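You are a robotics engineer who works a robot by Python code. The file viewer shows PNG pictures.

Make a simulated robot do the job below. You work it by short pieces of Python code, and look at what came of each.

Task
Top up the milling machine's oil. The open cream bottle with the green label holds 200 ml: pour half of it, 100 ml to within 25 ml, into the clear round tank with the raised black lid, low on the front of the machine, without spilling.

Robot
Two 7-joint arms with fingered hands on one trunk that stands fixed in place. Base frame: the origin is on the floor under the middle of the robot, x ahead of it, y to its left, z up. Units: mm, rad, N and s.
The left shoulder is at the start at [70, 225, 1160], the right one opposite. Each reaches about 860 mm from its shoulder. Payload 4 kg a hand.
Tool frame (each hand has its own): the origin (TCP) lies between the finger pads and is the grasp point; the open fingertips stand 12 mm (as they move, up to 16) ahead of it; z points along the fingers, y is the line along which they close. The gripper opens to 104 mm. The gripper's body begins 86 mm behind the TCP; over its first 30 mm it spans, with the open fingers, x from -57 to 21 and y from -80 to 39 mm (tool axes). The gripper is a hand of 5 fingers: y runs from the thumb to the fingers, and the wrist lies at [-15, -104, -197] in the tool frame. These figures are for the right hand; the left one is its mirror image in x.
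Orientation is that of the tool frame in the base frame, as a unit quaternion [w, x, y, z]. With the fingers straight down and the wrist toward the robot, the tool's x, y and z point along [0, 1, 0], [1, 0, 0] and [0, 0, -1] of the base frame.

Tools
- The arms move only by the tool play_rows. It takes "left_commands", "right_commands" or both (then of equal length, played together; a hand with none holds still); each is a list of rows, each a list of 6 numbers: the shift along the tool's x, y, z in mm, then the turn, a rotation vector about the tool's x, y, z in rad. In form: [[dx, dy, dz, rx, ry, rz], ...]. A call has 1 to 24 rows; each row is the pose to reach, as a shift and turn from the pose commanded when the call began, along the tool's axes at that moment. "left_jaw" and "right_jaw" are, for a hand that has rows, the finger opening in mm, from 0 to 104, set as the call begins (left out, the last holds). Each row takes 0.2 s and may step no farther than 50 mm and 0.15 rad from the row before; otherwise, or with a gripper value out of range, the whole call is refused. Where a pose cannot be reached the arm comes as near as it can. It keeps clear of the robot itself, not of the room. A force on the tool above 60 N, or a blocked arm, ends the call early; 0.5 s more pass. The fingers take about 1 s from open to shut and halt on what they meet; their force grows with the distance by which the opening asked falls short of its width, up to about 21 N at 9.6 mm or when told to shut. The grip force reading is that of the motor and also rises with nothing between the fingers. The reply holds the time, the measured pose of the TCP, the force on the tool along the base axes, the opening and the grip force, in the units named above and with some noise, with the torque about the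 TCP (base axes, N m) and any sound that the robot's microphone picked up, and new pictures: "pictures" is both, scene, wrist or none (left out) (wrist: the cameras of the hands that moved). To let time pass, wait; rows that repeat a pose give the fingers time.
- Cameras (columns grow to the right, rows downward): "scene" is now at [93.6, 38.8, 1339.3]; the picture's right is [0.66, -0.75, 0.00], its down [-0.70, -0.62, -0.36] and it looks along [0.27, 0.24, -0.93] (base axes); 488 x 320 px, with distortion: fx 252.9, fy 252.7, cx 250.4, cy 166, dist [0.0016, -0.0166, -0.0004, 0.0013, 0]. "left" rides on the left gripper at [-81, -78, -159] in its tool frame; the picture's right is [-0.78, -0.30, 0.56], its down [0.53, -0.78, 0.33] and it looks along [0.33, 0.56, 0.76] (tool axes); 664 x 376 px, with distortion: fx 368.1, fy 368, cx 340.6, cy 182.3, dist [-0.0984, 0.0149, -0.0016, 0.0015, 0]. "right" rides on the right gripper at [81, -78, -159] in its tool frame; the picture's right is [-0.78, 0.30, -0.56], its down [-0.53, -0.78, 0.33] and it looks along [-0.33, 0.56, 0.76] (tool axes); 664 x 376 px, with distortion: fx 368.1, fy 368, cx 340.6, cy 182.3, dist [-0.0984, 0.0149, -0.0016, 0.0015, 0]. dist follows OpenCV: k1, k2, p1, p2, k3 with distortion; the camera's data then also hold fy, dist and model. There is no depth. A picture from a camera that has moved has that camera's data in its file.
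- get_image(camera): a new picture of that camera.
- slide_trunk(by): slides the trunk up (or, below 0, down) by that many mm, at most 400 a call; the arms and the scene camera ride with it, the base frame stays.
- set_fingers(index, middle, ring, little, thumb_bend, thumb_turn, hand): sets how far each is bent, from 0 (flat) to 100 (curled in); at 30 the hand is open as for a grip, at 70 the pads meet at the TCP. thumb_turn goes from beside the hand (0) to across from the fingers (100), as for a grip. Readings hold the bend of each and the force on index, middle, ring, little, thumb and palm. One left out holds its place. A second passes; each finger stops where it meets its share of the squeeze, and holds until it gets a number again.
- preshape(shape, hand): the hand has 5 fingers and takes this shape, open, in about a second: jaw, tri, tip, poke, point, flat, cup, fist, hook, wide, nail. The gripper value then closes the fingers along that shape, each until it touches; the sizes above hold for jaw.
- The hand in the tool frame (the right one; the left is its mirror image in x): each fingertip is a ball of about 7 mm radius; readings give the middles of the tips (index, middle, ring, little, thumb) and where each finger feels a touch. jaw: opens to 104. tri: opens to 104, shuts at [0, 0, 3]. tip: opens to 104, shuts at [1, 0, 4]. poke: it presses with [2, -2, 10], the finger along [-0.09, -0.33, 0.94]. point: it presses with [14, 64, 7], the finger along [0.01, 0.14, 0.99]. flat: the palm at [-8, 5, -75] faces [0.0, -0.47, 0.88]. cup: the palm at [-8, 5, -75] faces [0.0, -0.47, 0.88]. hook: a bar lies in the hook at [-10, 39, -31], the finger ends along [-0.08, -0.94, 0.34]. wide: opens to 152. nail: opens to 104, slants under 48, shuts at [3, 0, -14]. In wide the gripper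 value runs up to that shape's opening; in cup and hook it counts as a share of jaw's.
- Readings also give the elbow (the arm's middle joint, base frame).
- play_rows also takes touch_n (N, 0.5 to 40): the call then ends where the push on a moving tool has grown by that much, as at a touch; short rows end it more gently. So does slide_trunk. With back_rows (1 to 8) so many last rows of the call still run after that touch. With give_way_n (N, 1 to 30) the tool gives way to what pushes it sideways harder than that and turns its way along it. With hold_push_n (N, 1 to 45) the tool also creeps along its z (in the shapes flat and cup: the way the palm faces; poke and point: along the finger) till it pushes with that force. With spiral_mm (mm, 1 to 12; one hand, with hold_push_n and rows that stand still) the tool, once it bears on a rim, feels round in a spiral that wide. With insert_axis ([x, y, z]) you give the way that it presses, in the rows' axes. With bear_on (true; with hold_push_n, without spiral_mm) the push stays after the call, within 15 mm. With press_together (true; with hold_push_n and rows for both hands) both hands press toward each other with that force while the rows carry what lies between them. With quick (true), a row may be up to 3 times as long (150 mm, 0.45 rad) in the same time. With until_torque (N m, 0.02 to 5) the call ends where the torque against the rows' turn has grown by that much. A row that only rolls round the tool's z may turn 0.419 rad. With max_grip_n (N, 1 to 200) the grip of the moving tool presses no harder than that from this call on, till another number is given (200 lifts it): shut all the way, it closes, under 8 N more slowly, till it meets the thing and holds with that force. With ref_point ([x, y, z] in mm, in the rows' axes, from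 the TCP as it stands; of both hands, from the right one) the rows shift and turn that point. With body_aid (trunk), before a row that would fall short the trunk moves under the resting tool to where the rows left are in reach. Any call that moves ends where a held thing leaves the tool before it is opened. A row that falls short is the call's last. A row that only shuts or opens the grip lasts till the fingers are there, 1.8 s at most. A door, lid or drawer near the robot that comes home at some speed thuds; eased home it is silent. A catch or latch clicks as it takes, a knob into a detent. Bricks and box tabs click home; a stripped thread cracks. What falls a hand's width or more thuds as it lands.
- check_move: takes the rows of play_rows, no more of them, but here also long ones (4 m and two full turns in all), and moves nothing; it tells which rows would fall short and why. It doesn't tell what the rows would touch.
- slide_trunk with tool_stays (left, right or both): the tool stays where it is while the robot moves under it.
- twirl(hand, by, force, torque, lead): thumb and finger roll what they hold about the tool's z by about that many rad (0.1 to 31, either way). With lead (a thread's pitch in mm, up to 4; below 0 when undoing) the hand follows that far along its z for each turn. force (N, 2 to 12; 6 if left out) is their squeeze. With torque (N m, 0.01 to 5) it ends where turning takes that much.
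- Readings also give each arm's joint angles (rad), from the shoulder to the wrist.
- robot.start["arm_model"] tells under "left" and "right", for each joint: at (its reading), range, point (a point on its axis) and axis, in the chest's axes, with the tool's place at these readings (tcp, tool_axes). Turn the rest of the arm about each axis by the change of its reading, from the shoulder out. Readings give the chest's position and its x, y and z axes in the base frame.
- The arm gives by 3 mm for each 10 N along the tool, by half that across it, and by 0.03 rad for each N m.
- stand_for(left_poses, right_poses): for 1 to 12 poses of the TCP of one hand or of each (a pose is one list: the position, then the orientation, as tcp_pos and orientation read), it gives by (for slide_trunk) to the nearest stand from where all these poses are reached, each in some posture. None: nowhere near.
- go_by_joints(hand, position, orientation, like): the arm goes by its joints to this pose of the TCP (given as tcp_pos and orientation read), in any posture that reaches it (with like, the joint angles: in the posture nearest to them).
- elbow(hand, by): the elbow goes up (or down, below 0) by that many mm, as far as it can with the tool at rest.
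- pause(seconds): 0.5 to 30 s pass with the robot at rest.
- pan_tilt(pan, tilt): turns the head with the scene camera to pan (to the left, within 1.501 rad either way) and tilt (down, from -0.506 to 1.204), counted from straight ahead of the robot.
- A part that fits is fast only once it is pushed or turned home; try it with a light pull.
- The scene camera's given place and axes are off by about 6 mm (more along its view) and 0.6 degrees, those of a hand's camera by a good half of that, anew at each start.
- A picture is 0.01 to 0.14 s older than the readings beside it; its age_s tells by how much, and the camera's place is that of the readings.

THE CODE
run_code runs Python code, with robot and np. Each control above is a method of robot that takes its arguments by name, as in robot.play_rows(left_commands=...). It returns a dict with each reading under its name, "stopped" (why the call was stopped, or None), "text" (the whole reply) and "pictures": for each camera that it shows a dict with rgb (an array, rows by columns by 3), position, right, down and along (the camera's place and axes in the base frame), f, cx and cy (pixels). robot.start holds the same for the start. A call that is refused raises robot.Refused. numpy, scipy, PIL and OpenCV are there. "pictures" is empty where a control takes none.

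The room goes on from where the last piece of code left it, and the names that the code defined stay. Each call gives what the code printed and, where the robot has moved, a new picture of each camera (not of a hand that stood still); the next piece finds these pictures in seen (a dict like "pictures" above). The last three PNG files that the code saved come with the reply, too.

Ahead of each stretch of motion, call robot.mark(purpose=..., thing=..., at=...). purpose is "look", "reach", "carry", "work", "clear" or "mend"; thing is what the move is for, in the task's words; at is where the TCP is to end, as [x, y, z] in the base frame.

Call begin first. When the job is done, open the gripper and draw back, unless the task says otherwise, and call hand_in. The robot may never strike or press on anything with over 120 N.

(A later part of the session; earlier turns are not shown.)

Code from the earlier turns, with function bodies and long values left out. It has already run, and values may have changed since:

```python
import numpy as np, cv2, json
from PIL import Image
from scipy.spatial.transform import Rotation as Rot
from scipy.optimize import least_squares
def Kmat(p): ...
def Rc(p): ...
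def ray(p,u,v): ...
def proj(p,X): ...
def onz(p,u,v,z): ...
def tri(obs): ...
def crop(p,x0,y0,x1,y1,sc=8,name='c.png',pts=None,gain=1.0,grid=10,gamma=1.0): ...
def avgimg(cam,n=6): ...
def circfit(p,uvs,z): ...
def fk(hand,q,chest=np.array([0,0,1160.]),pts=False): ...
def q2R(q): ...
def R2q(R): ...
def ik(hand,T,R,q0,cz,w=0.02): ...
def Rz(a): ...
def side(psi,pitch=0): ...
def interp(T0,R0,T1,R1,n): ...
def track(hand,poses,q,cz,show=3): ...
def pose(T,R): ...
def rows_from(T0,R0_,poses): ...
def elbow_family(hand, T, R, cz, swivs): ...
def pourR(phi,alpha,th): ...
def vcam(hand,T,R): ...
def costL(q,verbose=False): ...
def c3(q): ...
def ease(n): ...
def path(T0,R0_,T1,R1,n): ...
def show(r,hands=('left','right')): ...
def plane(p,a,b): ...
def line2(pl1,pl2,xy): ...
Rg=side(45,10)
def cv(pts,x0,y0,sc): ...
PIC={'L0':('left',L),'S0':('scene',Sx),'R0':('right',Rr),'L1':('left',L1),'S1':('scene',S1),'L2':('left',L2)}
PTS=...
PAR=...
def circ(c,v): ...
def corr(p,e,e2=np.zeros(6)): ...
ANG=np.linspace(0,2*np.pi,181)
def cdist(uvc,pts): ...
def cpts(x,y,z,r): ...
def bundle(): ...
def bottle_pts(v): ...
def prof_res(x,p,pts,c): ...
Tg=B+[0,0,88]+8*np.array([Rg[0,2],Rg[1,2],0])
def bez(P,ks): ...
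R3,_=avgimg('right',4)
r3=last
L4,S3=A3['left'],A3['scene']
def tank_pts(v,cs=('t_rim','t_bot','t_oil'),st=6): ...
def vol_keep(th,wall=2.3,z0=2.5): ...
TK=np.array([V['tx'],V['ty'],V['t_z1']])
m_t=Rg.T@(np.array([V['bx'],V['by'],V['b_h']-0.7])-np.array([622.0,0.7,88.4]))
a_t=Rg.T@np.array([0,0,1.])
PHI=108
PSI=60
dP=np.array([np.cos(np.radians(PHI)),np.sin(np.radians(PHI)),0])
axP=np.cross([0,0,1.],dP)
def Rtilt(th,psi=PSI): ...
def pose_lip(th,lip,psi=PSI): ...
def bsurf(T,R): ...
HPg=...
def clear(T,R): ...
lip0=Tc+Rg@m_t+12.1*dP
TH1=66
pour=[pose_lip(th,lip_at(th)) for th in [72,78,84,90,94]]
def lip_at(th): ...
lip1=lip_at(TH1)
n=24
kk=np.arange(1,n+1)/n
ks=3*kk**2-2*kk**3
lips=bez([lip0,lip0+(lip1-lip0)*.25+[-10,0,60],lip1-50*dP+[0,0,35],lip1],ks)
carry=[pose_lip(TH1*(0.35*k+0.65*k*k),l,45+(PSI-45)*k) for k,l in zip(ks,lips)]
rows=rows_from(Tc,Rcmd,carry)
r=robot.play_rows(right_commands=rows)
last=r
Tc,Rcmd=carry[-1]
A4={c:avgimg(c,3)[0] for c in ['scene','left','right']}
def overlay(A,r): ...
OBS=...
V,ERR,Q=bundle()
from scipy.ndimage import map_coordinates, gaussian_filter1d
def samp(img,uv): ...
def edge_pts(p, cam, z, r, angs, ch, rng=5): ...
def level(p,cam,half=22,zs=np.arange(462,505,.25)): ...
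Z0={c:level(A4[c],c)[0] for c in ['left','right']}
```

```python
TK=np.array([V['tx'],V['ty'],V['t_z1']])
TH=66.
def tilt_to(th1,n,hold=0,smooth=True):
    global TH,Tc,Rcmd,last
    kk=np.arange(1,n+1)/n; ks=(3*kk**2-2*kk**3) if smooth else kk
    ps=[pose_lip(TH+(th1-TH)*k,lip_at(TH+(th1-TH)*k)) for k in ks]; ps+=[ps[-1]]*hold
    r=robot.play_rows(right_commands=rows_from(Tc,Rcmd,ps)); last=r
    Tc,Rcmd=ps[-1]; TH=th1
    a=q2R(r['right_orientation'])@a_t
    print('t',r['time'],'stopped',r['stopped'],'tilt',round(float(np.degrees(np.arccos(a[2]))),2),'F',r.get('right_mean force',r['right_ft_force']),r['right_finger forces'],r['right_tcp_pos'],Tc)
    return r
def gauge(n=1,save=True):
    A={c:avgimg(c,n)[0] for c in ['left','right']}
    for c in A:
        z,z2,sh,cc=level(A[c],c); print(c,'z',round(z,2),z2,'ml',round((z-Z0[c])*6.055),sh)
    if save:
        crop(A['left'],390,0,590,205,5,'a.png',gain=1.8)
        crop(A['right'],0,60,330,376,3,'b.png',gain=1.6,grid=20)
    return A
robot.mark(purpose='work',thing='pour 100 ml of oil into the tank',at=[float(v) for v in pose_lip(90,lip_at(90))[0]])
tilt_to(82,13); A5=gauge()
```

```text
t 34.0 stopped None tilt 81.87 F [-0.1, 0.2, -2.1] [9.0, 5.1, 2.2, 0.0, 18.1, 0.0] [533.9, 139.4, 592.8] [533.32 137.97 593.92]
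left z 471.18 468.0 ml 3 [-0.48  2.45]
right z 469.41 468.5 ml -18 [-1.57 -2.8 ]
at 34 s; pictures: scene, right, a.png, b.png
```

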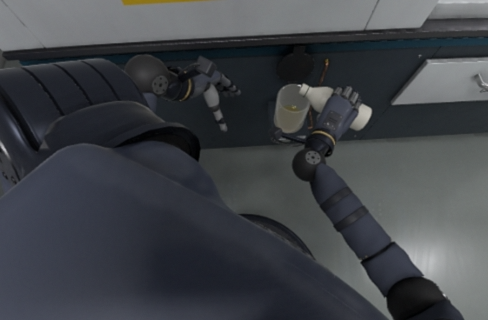

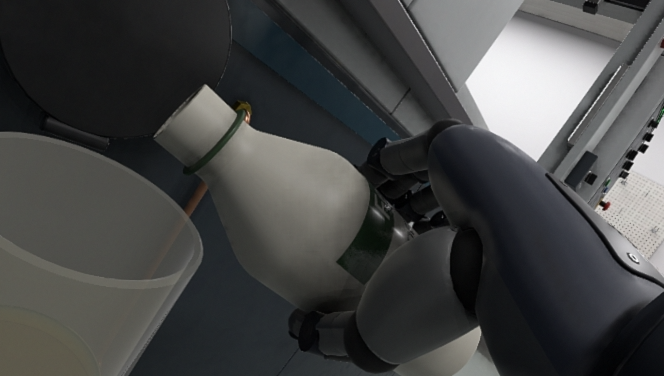

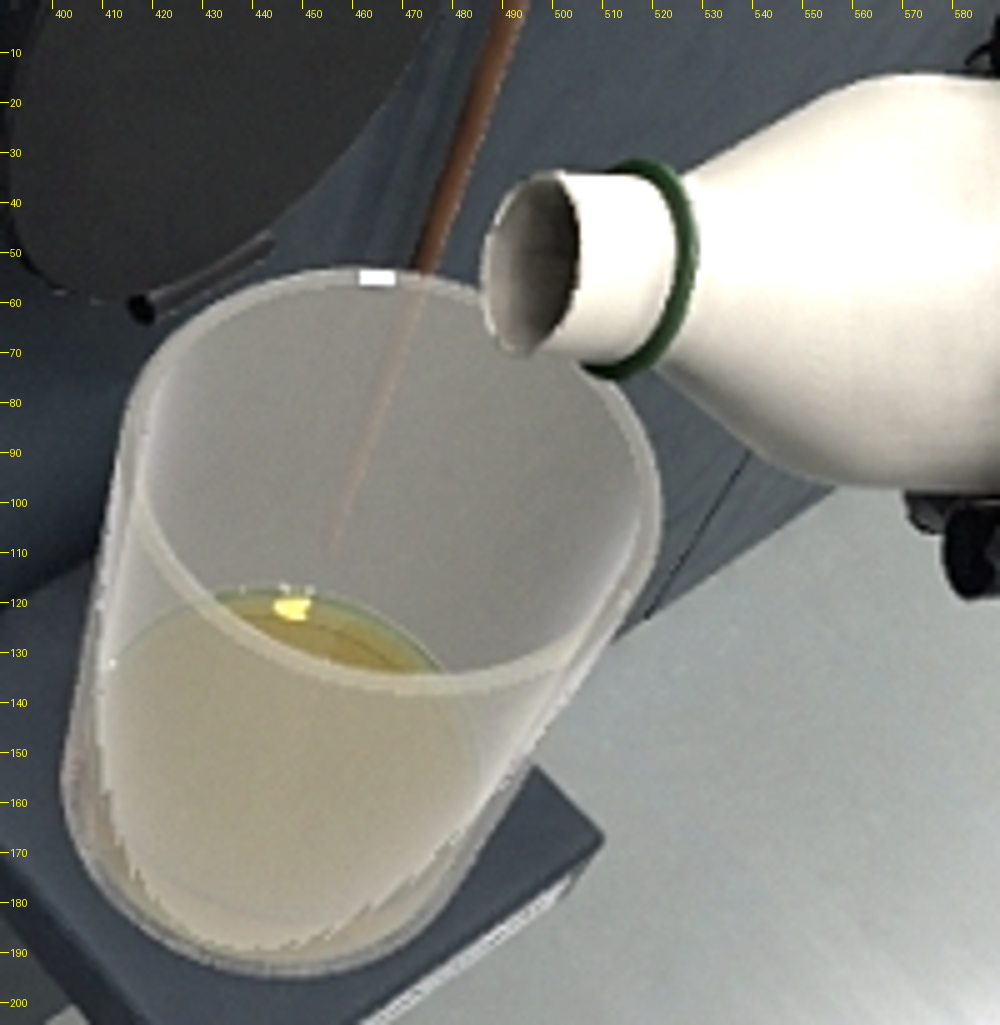

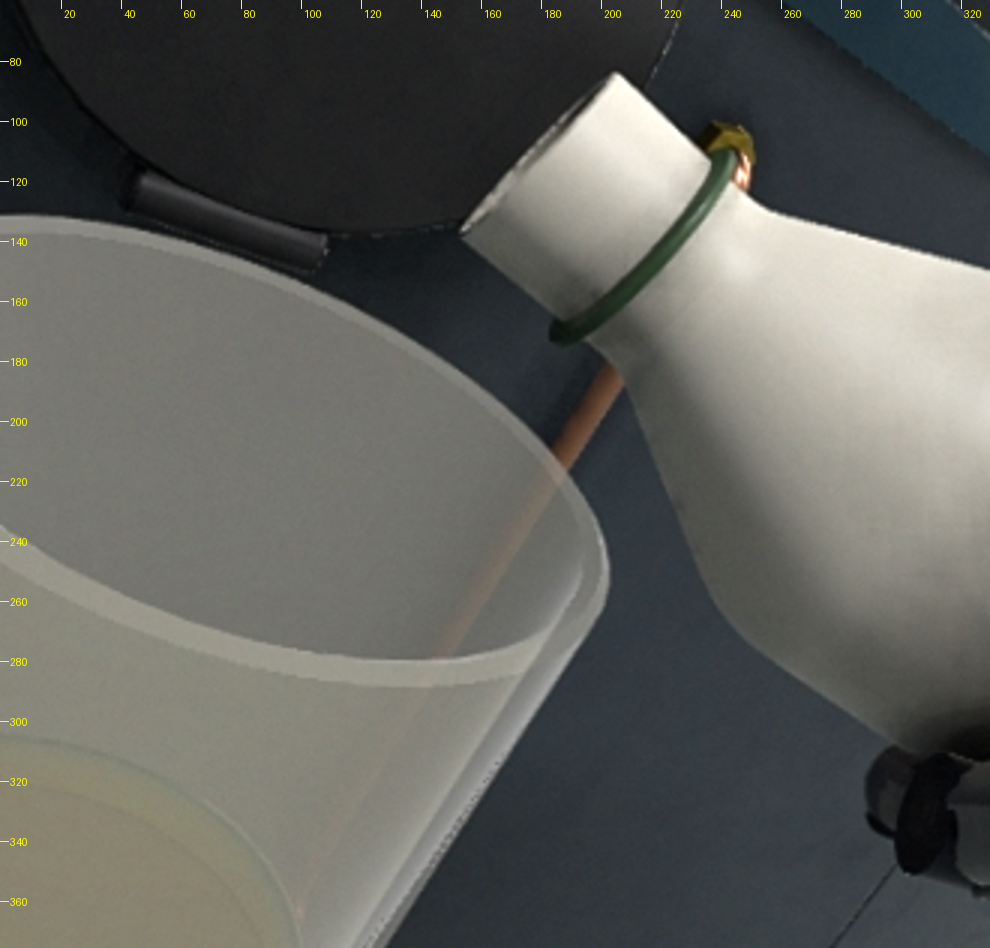

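```python
PZ=[0,126,162,400]; PR=[33,33,14.3,14.3]; BH=186.5
def sil_res(p,pts,M,a):
    out=[]
    for u,v in pts:
        o,d=ray(p,u,v); t0=(M-40*a-o)@d; t=np.linspace(t0-110,t0+110,661); X=o+d*t[:,None]-M; sx=X@a
        rr=np.interp(BH+sx,PZ,PR); out.append((np.linalg.norm(X-sx[:,None]*a,axis=1)-rr).min())
    return np.array(out)
def ring3(M,a,s_,rr):
    e1=np.cross(a,[1,0,0.]);e1/=np.linalg.norm(e1);e2=np.cross(a,e1)
    return M-s_*a+rr*(np.cos(ANG)[:,None]*e1+np.sin(ANG)[:,None]*e2)
pr=corr(A5['right'],ERR['right']); pl=corr(A5['left'],ERR['left'])
sr=cv([(660,112),(700,152),(800,217),(850,233),(980,268),(510,273),(545,305),(650,450),(690,540),(790,675),(830,700),(895,742)],0,60,3)
sl=cv([(575,171),(600,173),(720,160),(780,130),(940,73),(990,76),(545,357),(570,360),(690,390),(730,420),(880,488),(950,490)],390,0,5)
mr=cv([(615,71),(560,115),(500,180),(461,230)],0,60,3); ml=cv([(540,172),(500,205),(482,270),(491,330),(520,357)],390,0,5)
T=np.array(last['right_tcp_pos']);R=q2R(last['right_orientation']); a0=R@a_t; M0=T+R@m_t
def fb(x):
    M=M0+x[:3]; a=Rot.from_rotvec(np.radians(x[3])*axP+np.radians(x[4])*np.array([0,0,1.])).as_matrix()@a0
    return np.r_[sil_res(pr,sr,M,a)*2,sil_res(pl,sl,M+x[5:8],a)*1.2,cdist(proj(pr,ring3(M,a,0,14.3)),mr)*.7,cdist(proj(pl,ring3(M+x[5:8],a,0,14.3)),ml),x[5:8]/1.5]
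from scipy.optimize import approx_fprime
rr_=least_squares(fb,np.zeros(8)+.01,jac=lambda x:approx_fprime(x,fb,0.05)); x=rr_.x; print(x,rr_.fun.round(1))
M=M0+x[:3]; a=Rot.from_rotvec(np.radians(x[3])*axP+np.radians(x[4])*np.array([0,0,1.])).as_matrix()@a0
print('tilt',np.degrees(np.arccos(a[2])),'mouth',M,'tank',TK,'in tool',R.T@(M-T),R.T@a)
```

```text
[-2.79  2.79  6.67 -2.94 -0.31 -1.36 -2.04 -1.36] [-0.5 -0.9 -0.5 -1.  -0.2 -1.5 -0.9 -0.4 -0.8  0.5 -0.  -0.5 -0.3 -0.4
 -1.  -1.5 -0.3  0.1 -0.5 -0.2 -0.7 -0.9 -0.3 -0.3 -0.1  1.1  0.8  0.2
 -0.5  0.8  0.8  0.4 -0.3 -0.9 -1.4 -0.9]
tilt 78.93193228923901 mouth [495.77 230.8  619.09] tank [493.76 239.65 570.14] in tool [ 97.46   3.61 -31.42] [ 0.98  0.04 -0.2 ]
at 34 s; pictures: none, as the robot has not moved
```

```python
def lip_at(th): return TK-12*dP+[0,0,np.interp(th,[0,66,82,88,100],[121,48.8,31.2,24,24])]
tilt_to(89,11,hold=3); A6=gauge()
```

```text
t 37.3 stopped None tilt 88.75 F [0.2, -0.56, -2.25] [9.1, 5.1, 2.2, 0.0, 18.1, 0.1] [532.3, 138.0, 597.2] [533.38 137.8  598.59]
left z 471.13 467.5 ml 2 [-0.22  2.31]
right z 468.65 468.75 ml -23 [-3.35 -4.94]
at 37 s; pictures: scene, right, a.png, b.png
```

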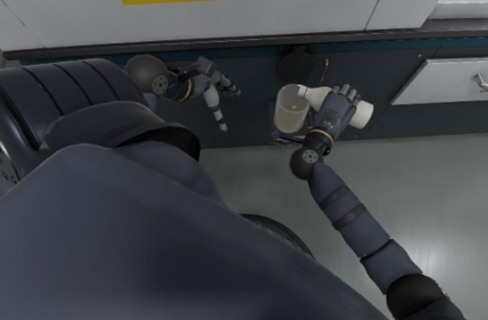

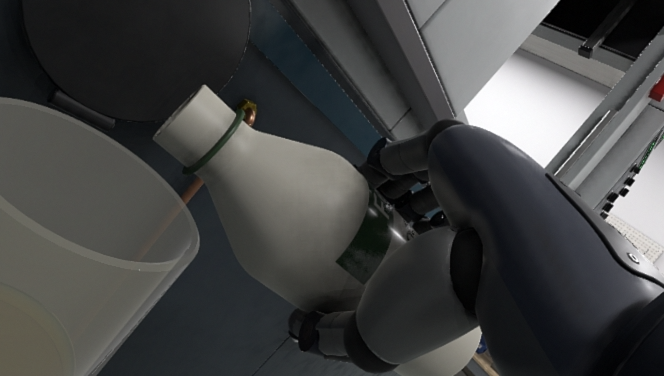

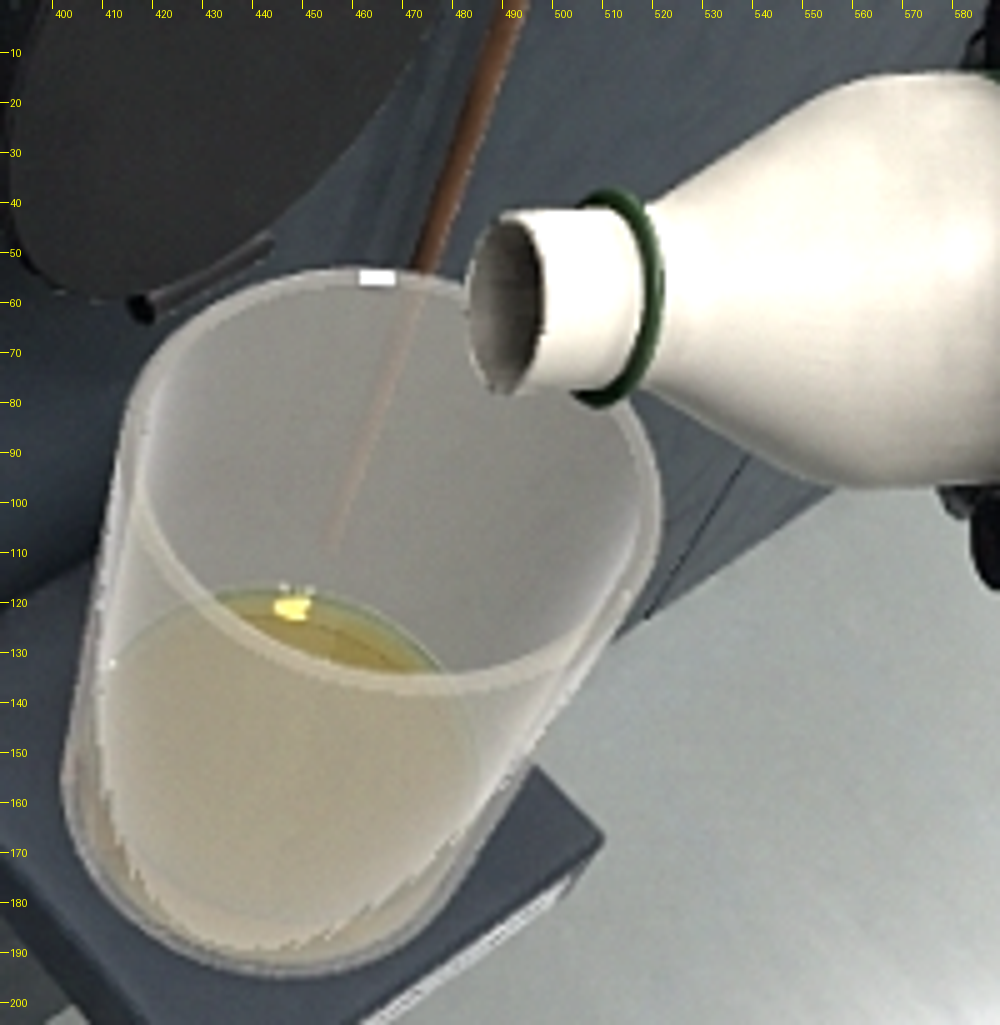

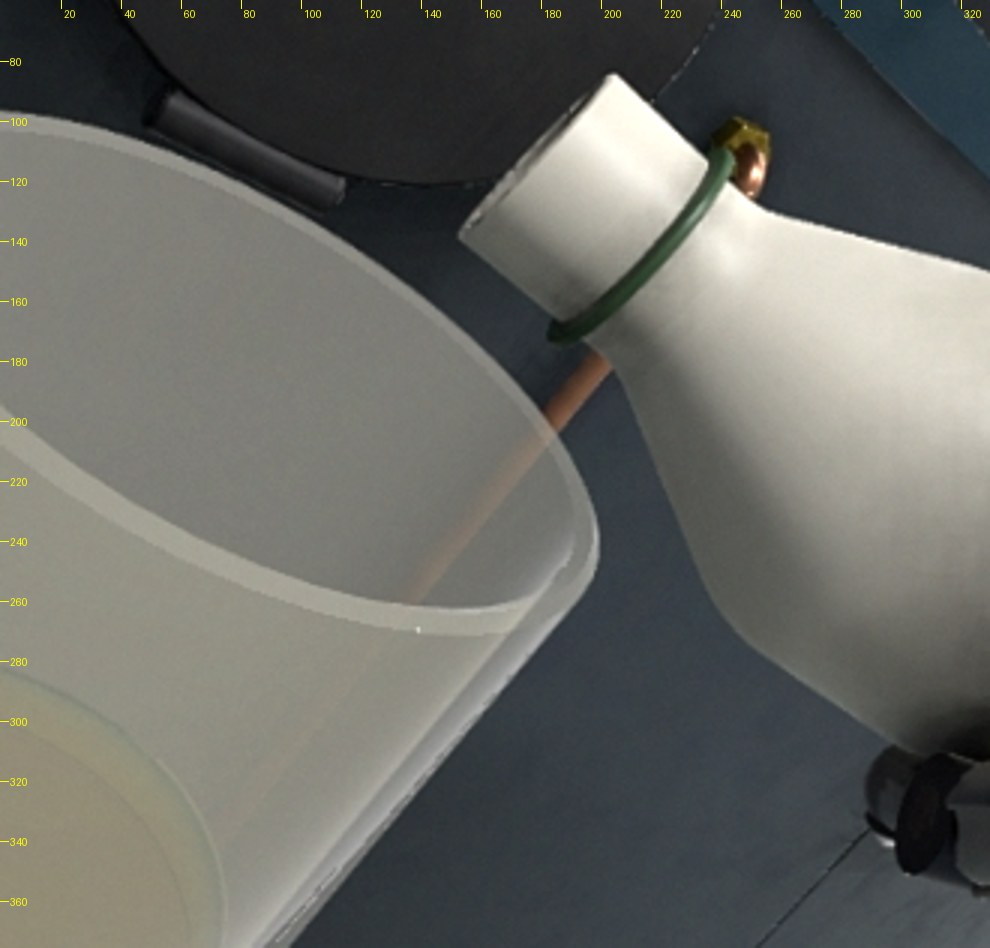

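```python
tilt_to(91.5,5,hold=3); A7=gauge()
```

```text
t 39.1 stopped None tilt 91.51 F [0.16, 0.31, -1.62] [9.1, 5.1, 2.3, 0.1, 18.0, 0.0] [534.6, 138.4, 601.7] [533.29 138.07 602.82]
left z 473.93 474.0 ml 19 [-0.37  2.42]
right z 472.08 471.75 ml -2 [-2.49 -2.04]
at 40 s; pictures: scene, right, a.png, b.png
```

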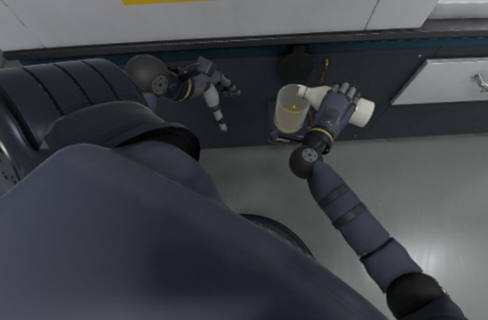

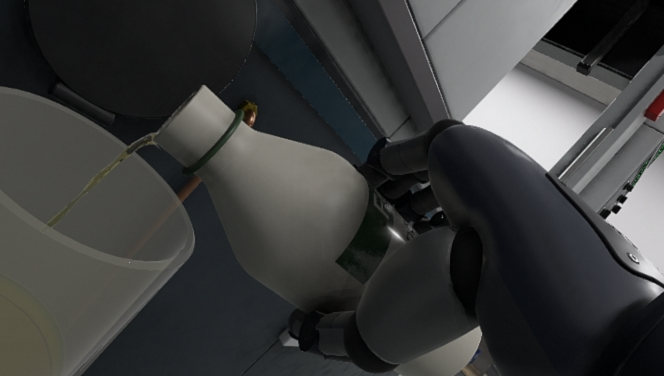

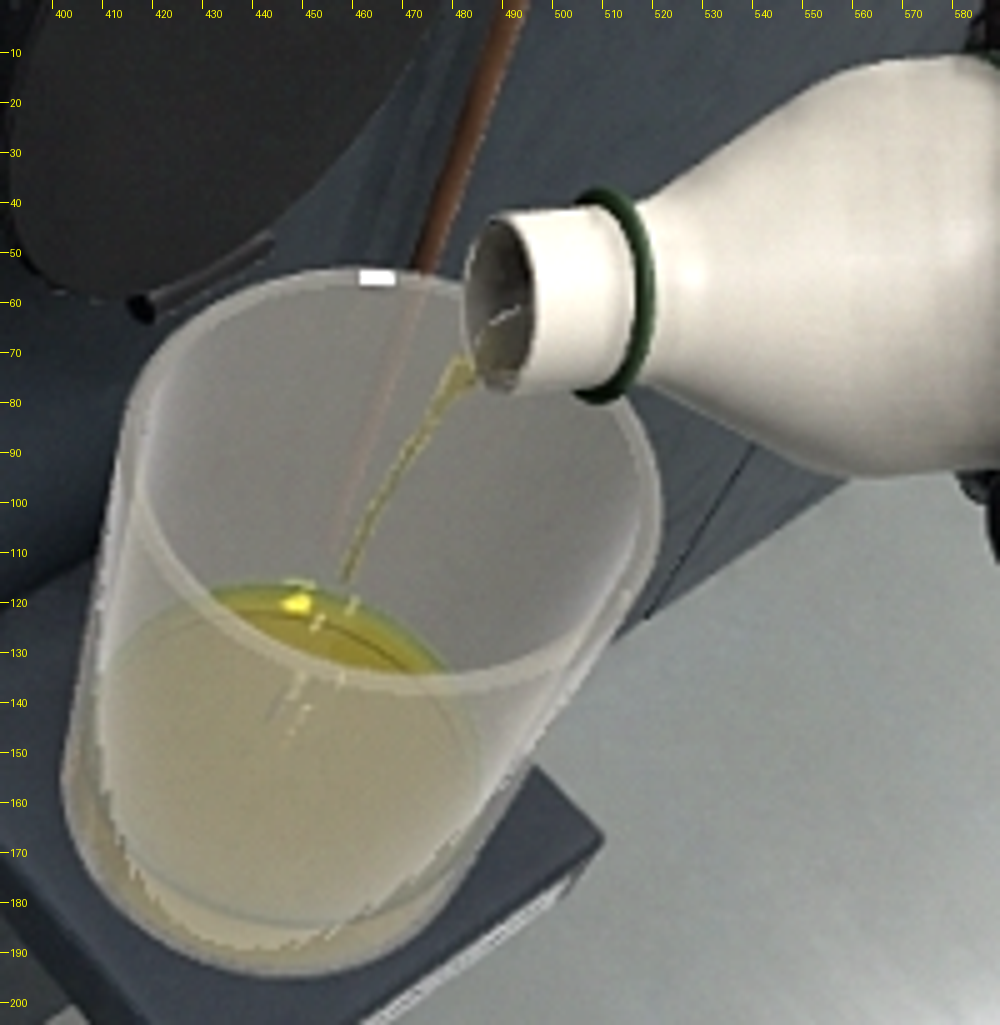

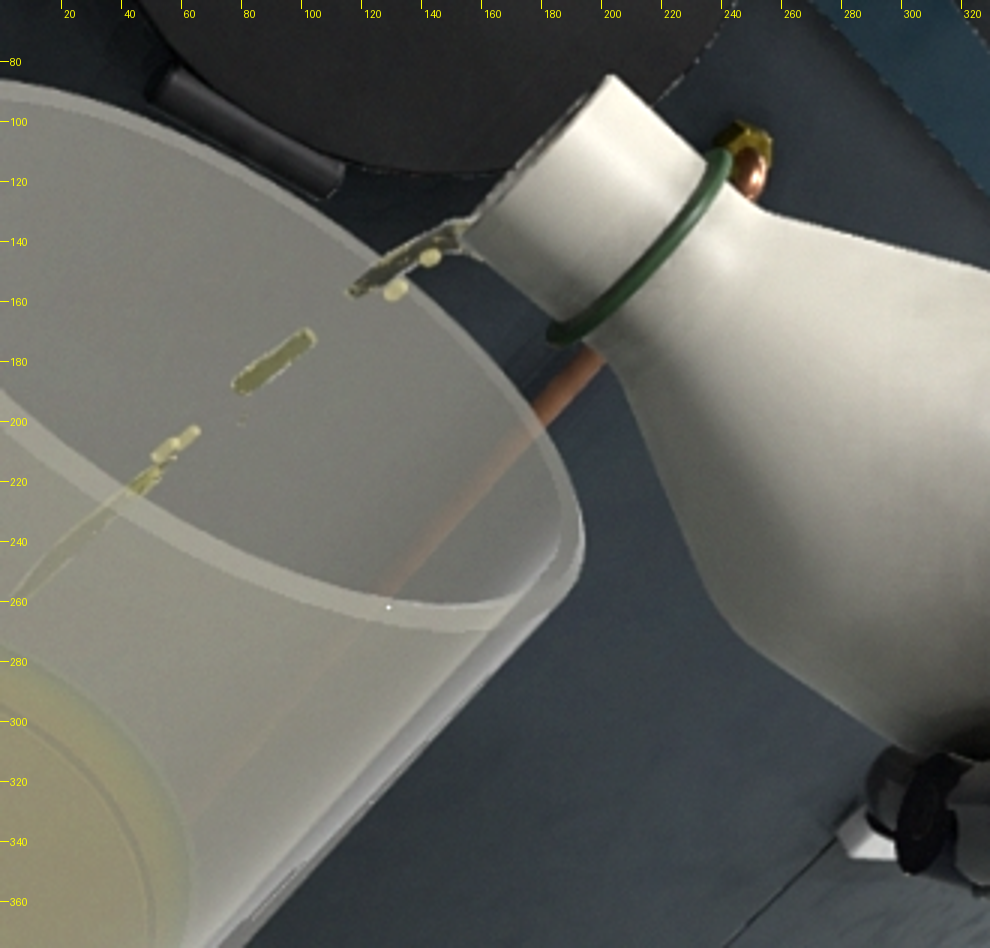

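```python
r=robot.pause(seconds=1.5); print(r['time'],r.get('right_mean force'),r['right_ft_force']); A8=gauge()
```

```text
45.9 [0.07, 0.1, -2.23] [0.3, -0.4, -2.3]
left z 476.97 477.25 ml 38 [-0.34  2.35]
right z 474.84 474.25 ml 15 [-2.74 -2.14]
at 47 s; pictures: scene, a.png, b.png
```

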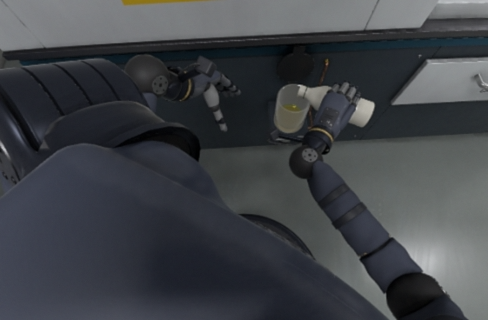

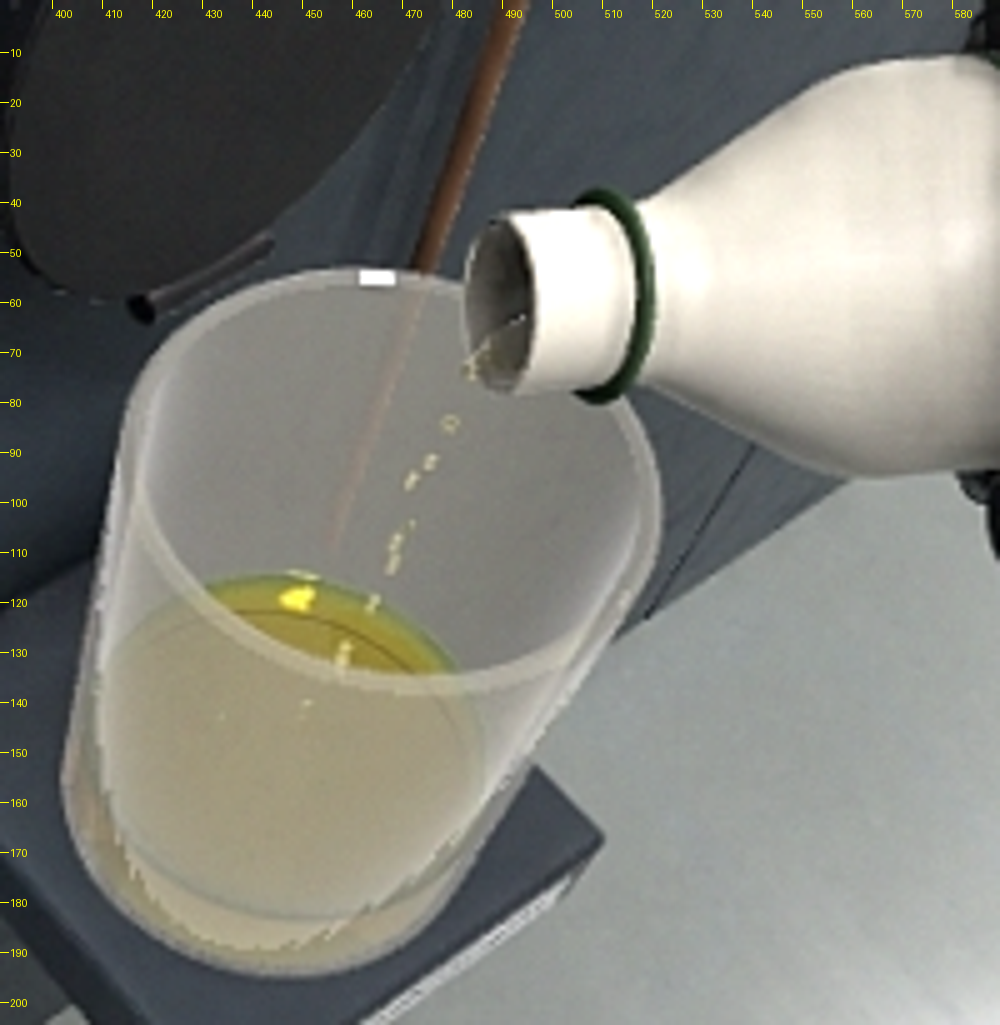

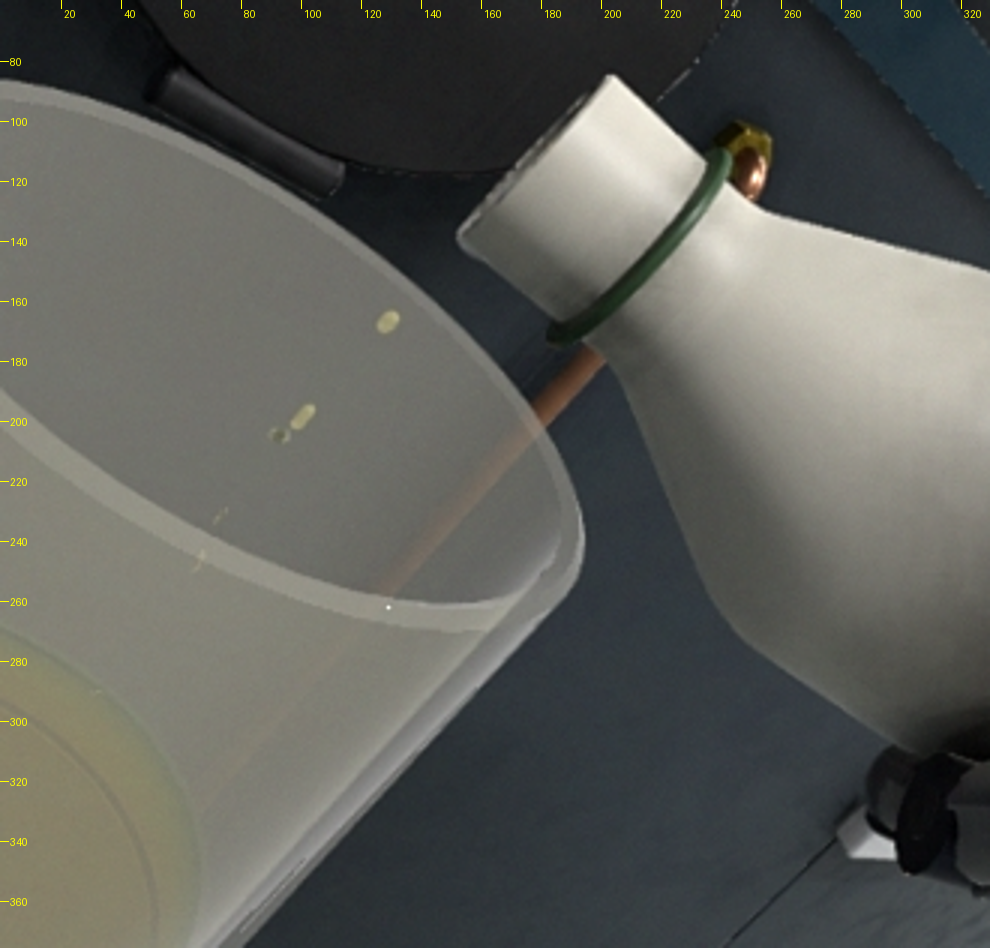

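```python
A9={c:avgimg(c,2)[0] for c in ['left','right']}
def sbs(ims,name):
    W=sum(i.width for i in ims); o=Image.new('RGB',(W,ims[0].height)); x=0
    for i in ims: o.paste(i,(x,0)); x+=i.width
    o.save(name)
def enh(p,x0,y0,x1,y1,sc,lo=55,hi=115,pts=None):
    a=np.clip((p['rgb'].astype(float)-lo)/(hi-lo)*255,0,255).astype(np.uint8); return crop(a,x0,y0,x1,y1,sc,None,grid=5,pts=pts)
sbs([enh(p,398,95,495,200,7,45,110) for p in [A4['left'],A9['left']]],'a.png')
sbs([enh(p,0,230,120,376,5,55,105) for p in [A6['right'],A9['right']]],'b.png')
pl=corr(A9['left'],ERR['left']); far=np.arctan2(V['ty']-pl['position'][1],V['tx']-pl['position'][0])
for an in [far,far+np.pi]:
    print(proj(pl,[[V['tx']+43.9*np.cos(an),V['ty']+43.9*np.sin(an),z] for z in [472,482,488.5]]))
```

```text
[[457.64 117.67]
 [459.56 112.58]
 [460.85 109.15]]
[[433.87 179.92]
 [435.46 175.78]
 [436.54 172.99]]
at 53 s; pictures: a.png, b.png
```

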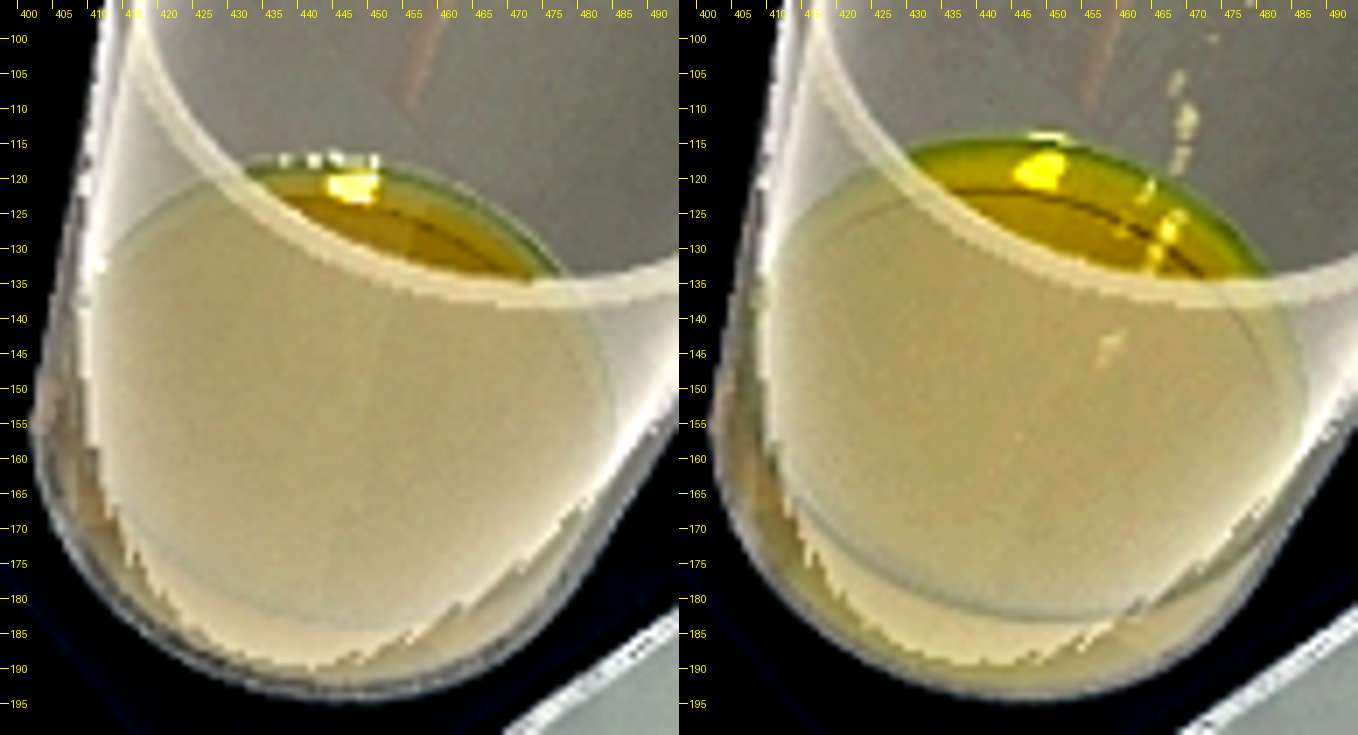

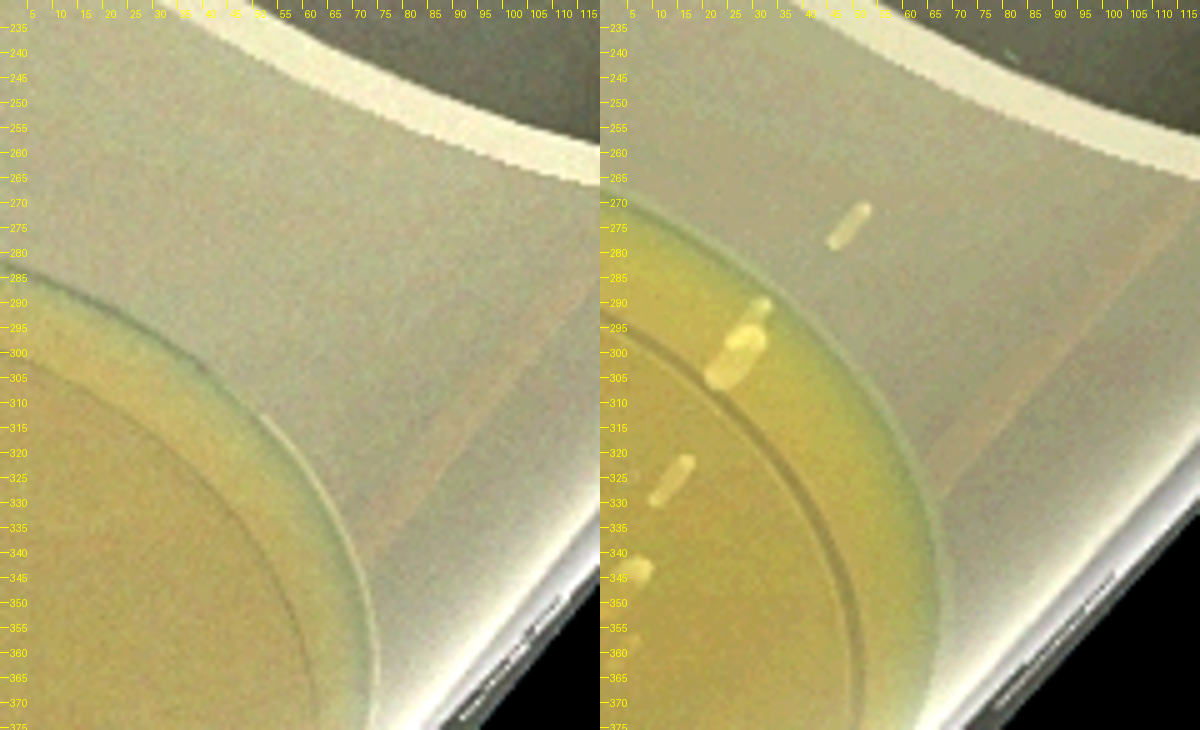

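```python
def fit_level(p,cam,pts,free_r=True,r0=43.9):
    sh=level(p,cam)[2]; pc=corr(p,ERR[cam])
    f=lambda x: cdist(proj(pc,cpts(V['tx'],V['ty'],x[0],x[1] if free_r else r0))+sh,pts)
    r=least_squares(f,[475,44.]); return r.x,r.fun.round(1),proj(pc,cpts(V['tx'],V['ty'],r.x[0],r.x[1] if free_r else r0))[::4]+sh
p0=cv([(260,168),(350,155),(430,163),(500,195),(560,255),(600,340),(614,420),(130,235),(180,200),(160,560),(230,598),(330,620),(400,620)],398,95,7)
p1=cv([(X-679,Y) for X,Y in [(920,152),(1030,135),(1110,146),(1200,190),(1265,265),(1305,370),(810,215),(860,180),(800,512),(870,575),(950,607),(1050,622),(1130,615),(1200,585)]],398,95,7)
f0=fit_level(A4['left'],'left',p0); f1=fit_level(A9['left'],'left',p1); print(f0[:2],f1[:2])
q0=cv([(5,262),(100,305),(200,365),(280,435),(340,520),(372,620),(376,700)],0,230,5)
q1=cv([(X-600,Y) for X,Y in [(603,183),(700,243),(790,310),(870,390),(925,480),(950,580),(942,680)]],0,230,5)
for p,q in [(A6['right'],q0),(A9['right'],q1)]:
    print(fit_level(p,'right',q)[:2],fit_level(p,'right',q,False,44)[0],fit_level(p,'right',q,False,45.5)[0])
sbs([enh(A4['left'],398,95,495,200,7,45,110,f0[2]),enh(A9['left'],398,95,495,200,7,45,110,f1[2])],'a.png')
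sbs([enh(p,398,95,495,200,5,45,110) for p in [A6['left'],A7['left'],A8['left']]],'b.png')
```

```text
(array([474.59,  43.45]), array([-1.1,  0.2,  1.5,  1.7,  0.7, -0.8, -0.7, -0.9, -1.4,  1.3,  0.6,
       -0.3, -0.5])) (array([477.89,  44.75]), array([-0.7,  0.4,  1.2,  1.3,  0.1, -0.6, -1. , -1.2,  0.4,  0.7,  0. ,
       -0.2,  0.1, -0.2]))
(array([468.53,  46.79]), array([-0.5, -0.8, -0.1,  0.7,  1. ,  0.1, -0.5])) [471.58  44.  ] [469.94  44.  ]
(array([474.54,  47.3 ]), array([ 0.3, -1. , -0.7,  0.4,  1. ,  0.6, -0.7])) [478.07  44.  ] [476.47  44.  ]
at 53 s; pictures: a.png, b.png
```

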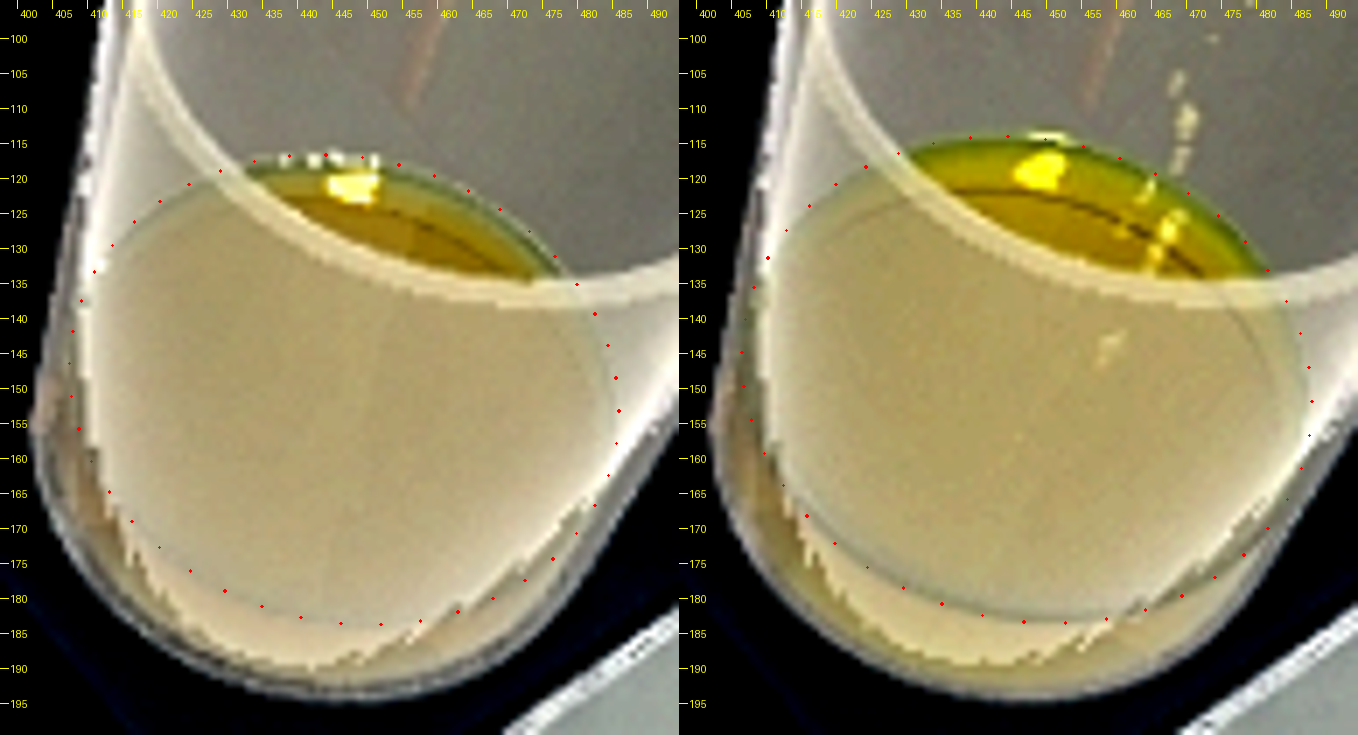

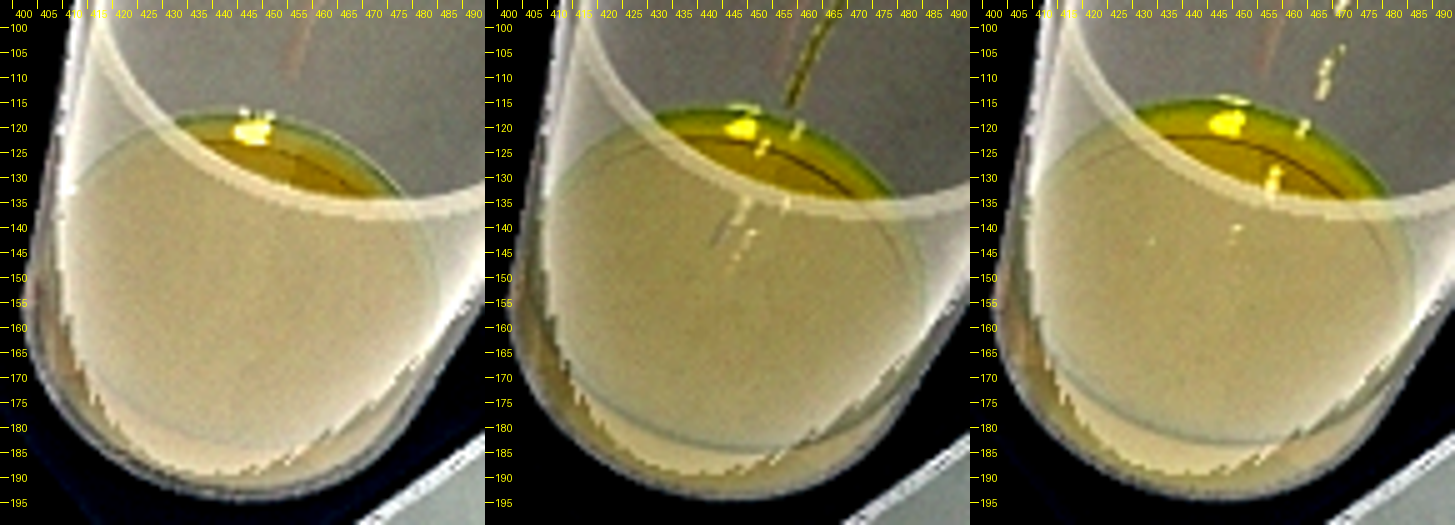

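```python
def near_level(p,zs=np.arange(466,505,.25),r=44.3):
    sh=level(p,'left')[2]; pc=corr(p,ERR['left']); g=p['rgb'].astype(float).mean(2)
    far=np.arctan2(V['ty']-pc['position'][1],V['tx']-pc['position'][0]); angs=far+np.pi+np.radians(np.linspace(-25,35,60))
    c=np.array([samp(g,proj(pc,np.c_[V['tx']+r*np.cos(angs),V['ty']+r*np.sin(angs),np.full(len(angs),z)])+sh).mean() for z in zs])
    d2=gaussian_filter1d(c,5,order=2,mode='nearest'); return zs[d2.argmax()]
for nm,A in [('A4',A4),('A6',A6),('A7',A7),('A8',A8),('A9',A9)]:
    print(nm,np.round(level(A['left'],'left')[:2],2),near_level(A['left']),np.round(level(A['right'],'right')[:2],2))
LOG=[]
def quick():
    p=robot.get_image(camera='left')['pictures']['left']; LOG.append(p); z=level(p,'left'); print('   far',round(z[0],2),z[1],'near',near_level(p)); return p
tilt_to(94.8,14,smooth=False); pa=quick()
r=robot.pause(seconds=2); print(r['time'],r.get('right_mean force')); A10=gauge(); print(near_level(A10['left']))
crop(pa,390,0,590,205,5,'c.png',gain=1.8)
```

```text
A4 [470.74 467.5 ] 476.5 [472.42 468.75]
A6 [471.13 467.5 ] 476.25 [468.65 468.75]
A7 [473.93 474.  ] 474.75 [472.08 471.75]
A8 [476.97 477.25] 477.75 [474.84 474.25]
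A9 [477.98 478.25] 478.25 [475.91 475.  ]
t 57.6 stopped None tilt 94.9 F [0.3, -0.3, -1.9] [9.3, 5.1, 2.2, 0.0, 17.8, 0.0] [532.2, 140.2, 606.1] [533.08 138.7  608.38]
   far 480.32 481.0 near 480.75
60.6 [-0.07, -0.05, -1.73]
left z 484.06 484.0 ml 81 [-0.28  2.36]
right z 481.98 481.75 ml 58 [-2.48 -2.63]
484.25
at 62 s; pictures: scene, right, a.png, b.png, c.png
```

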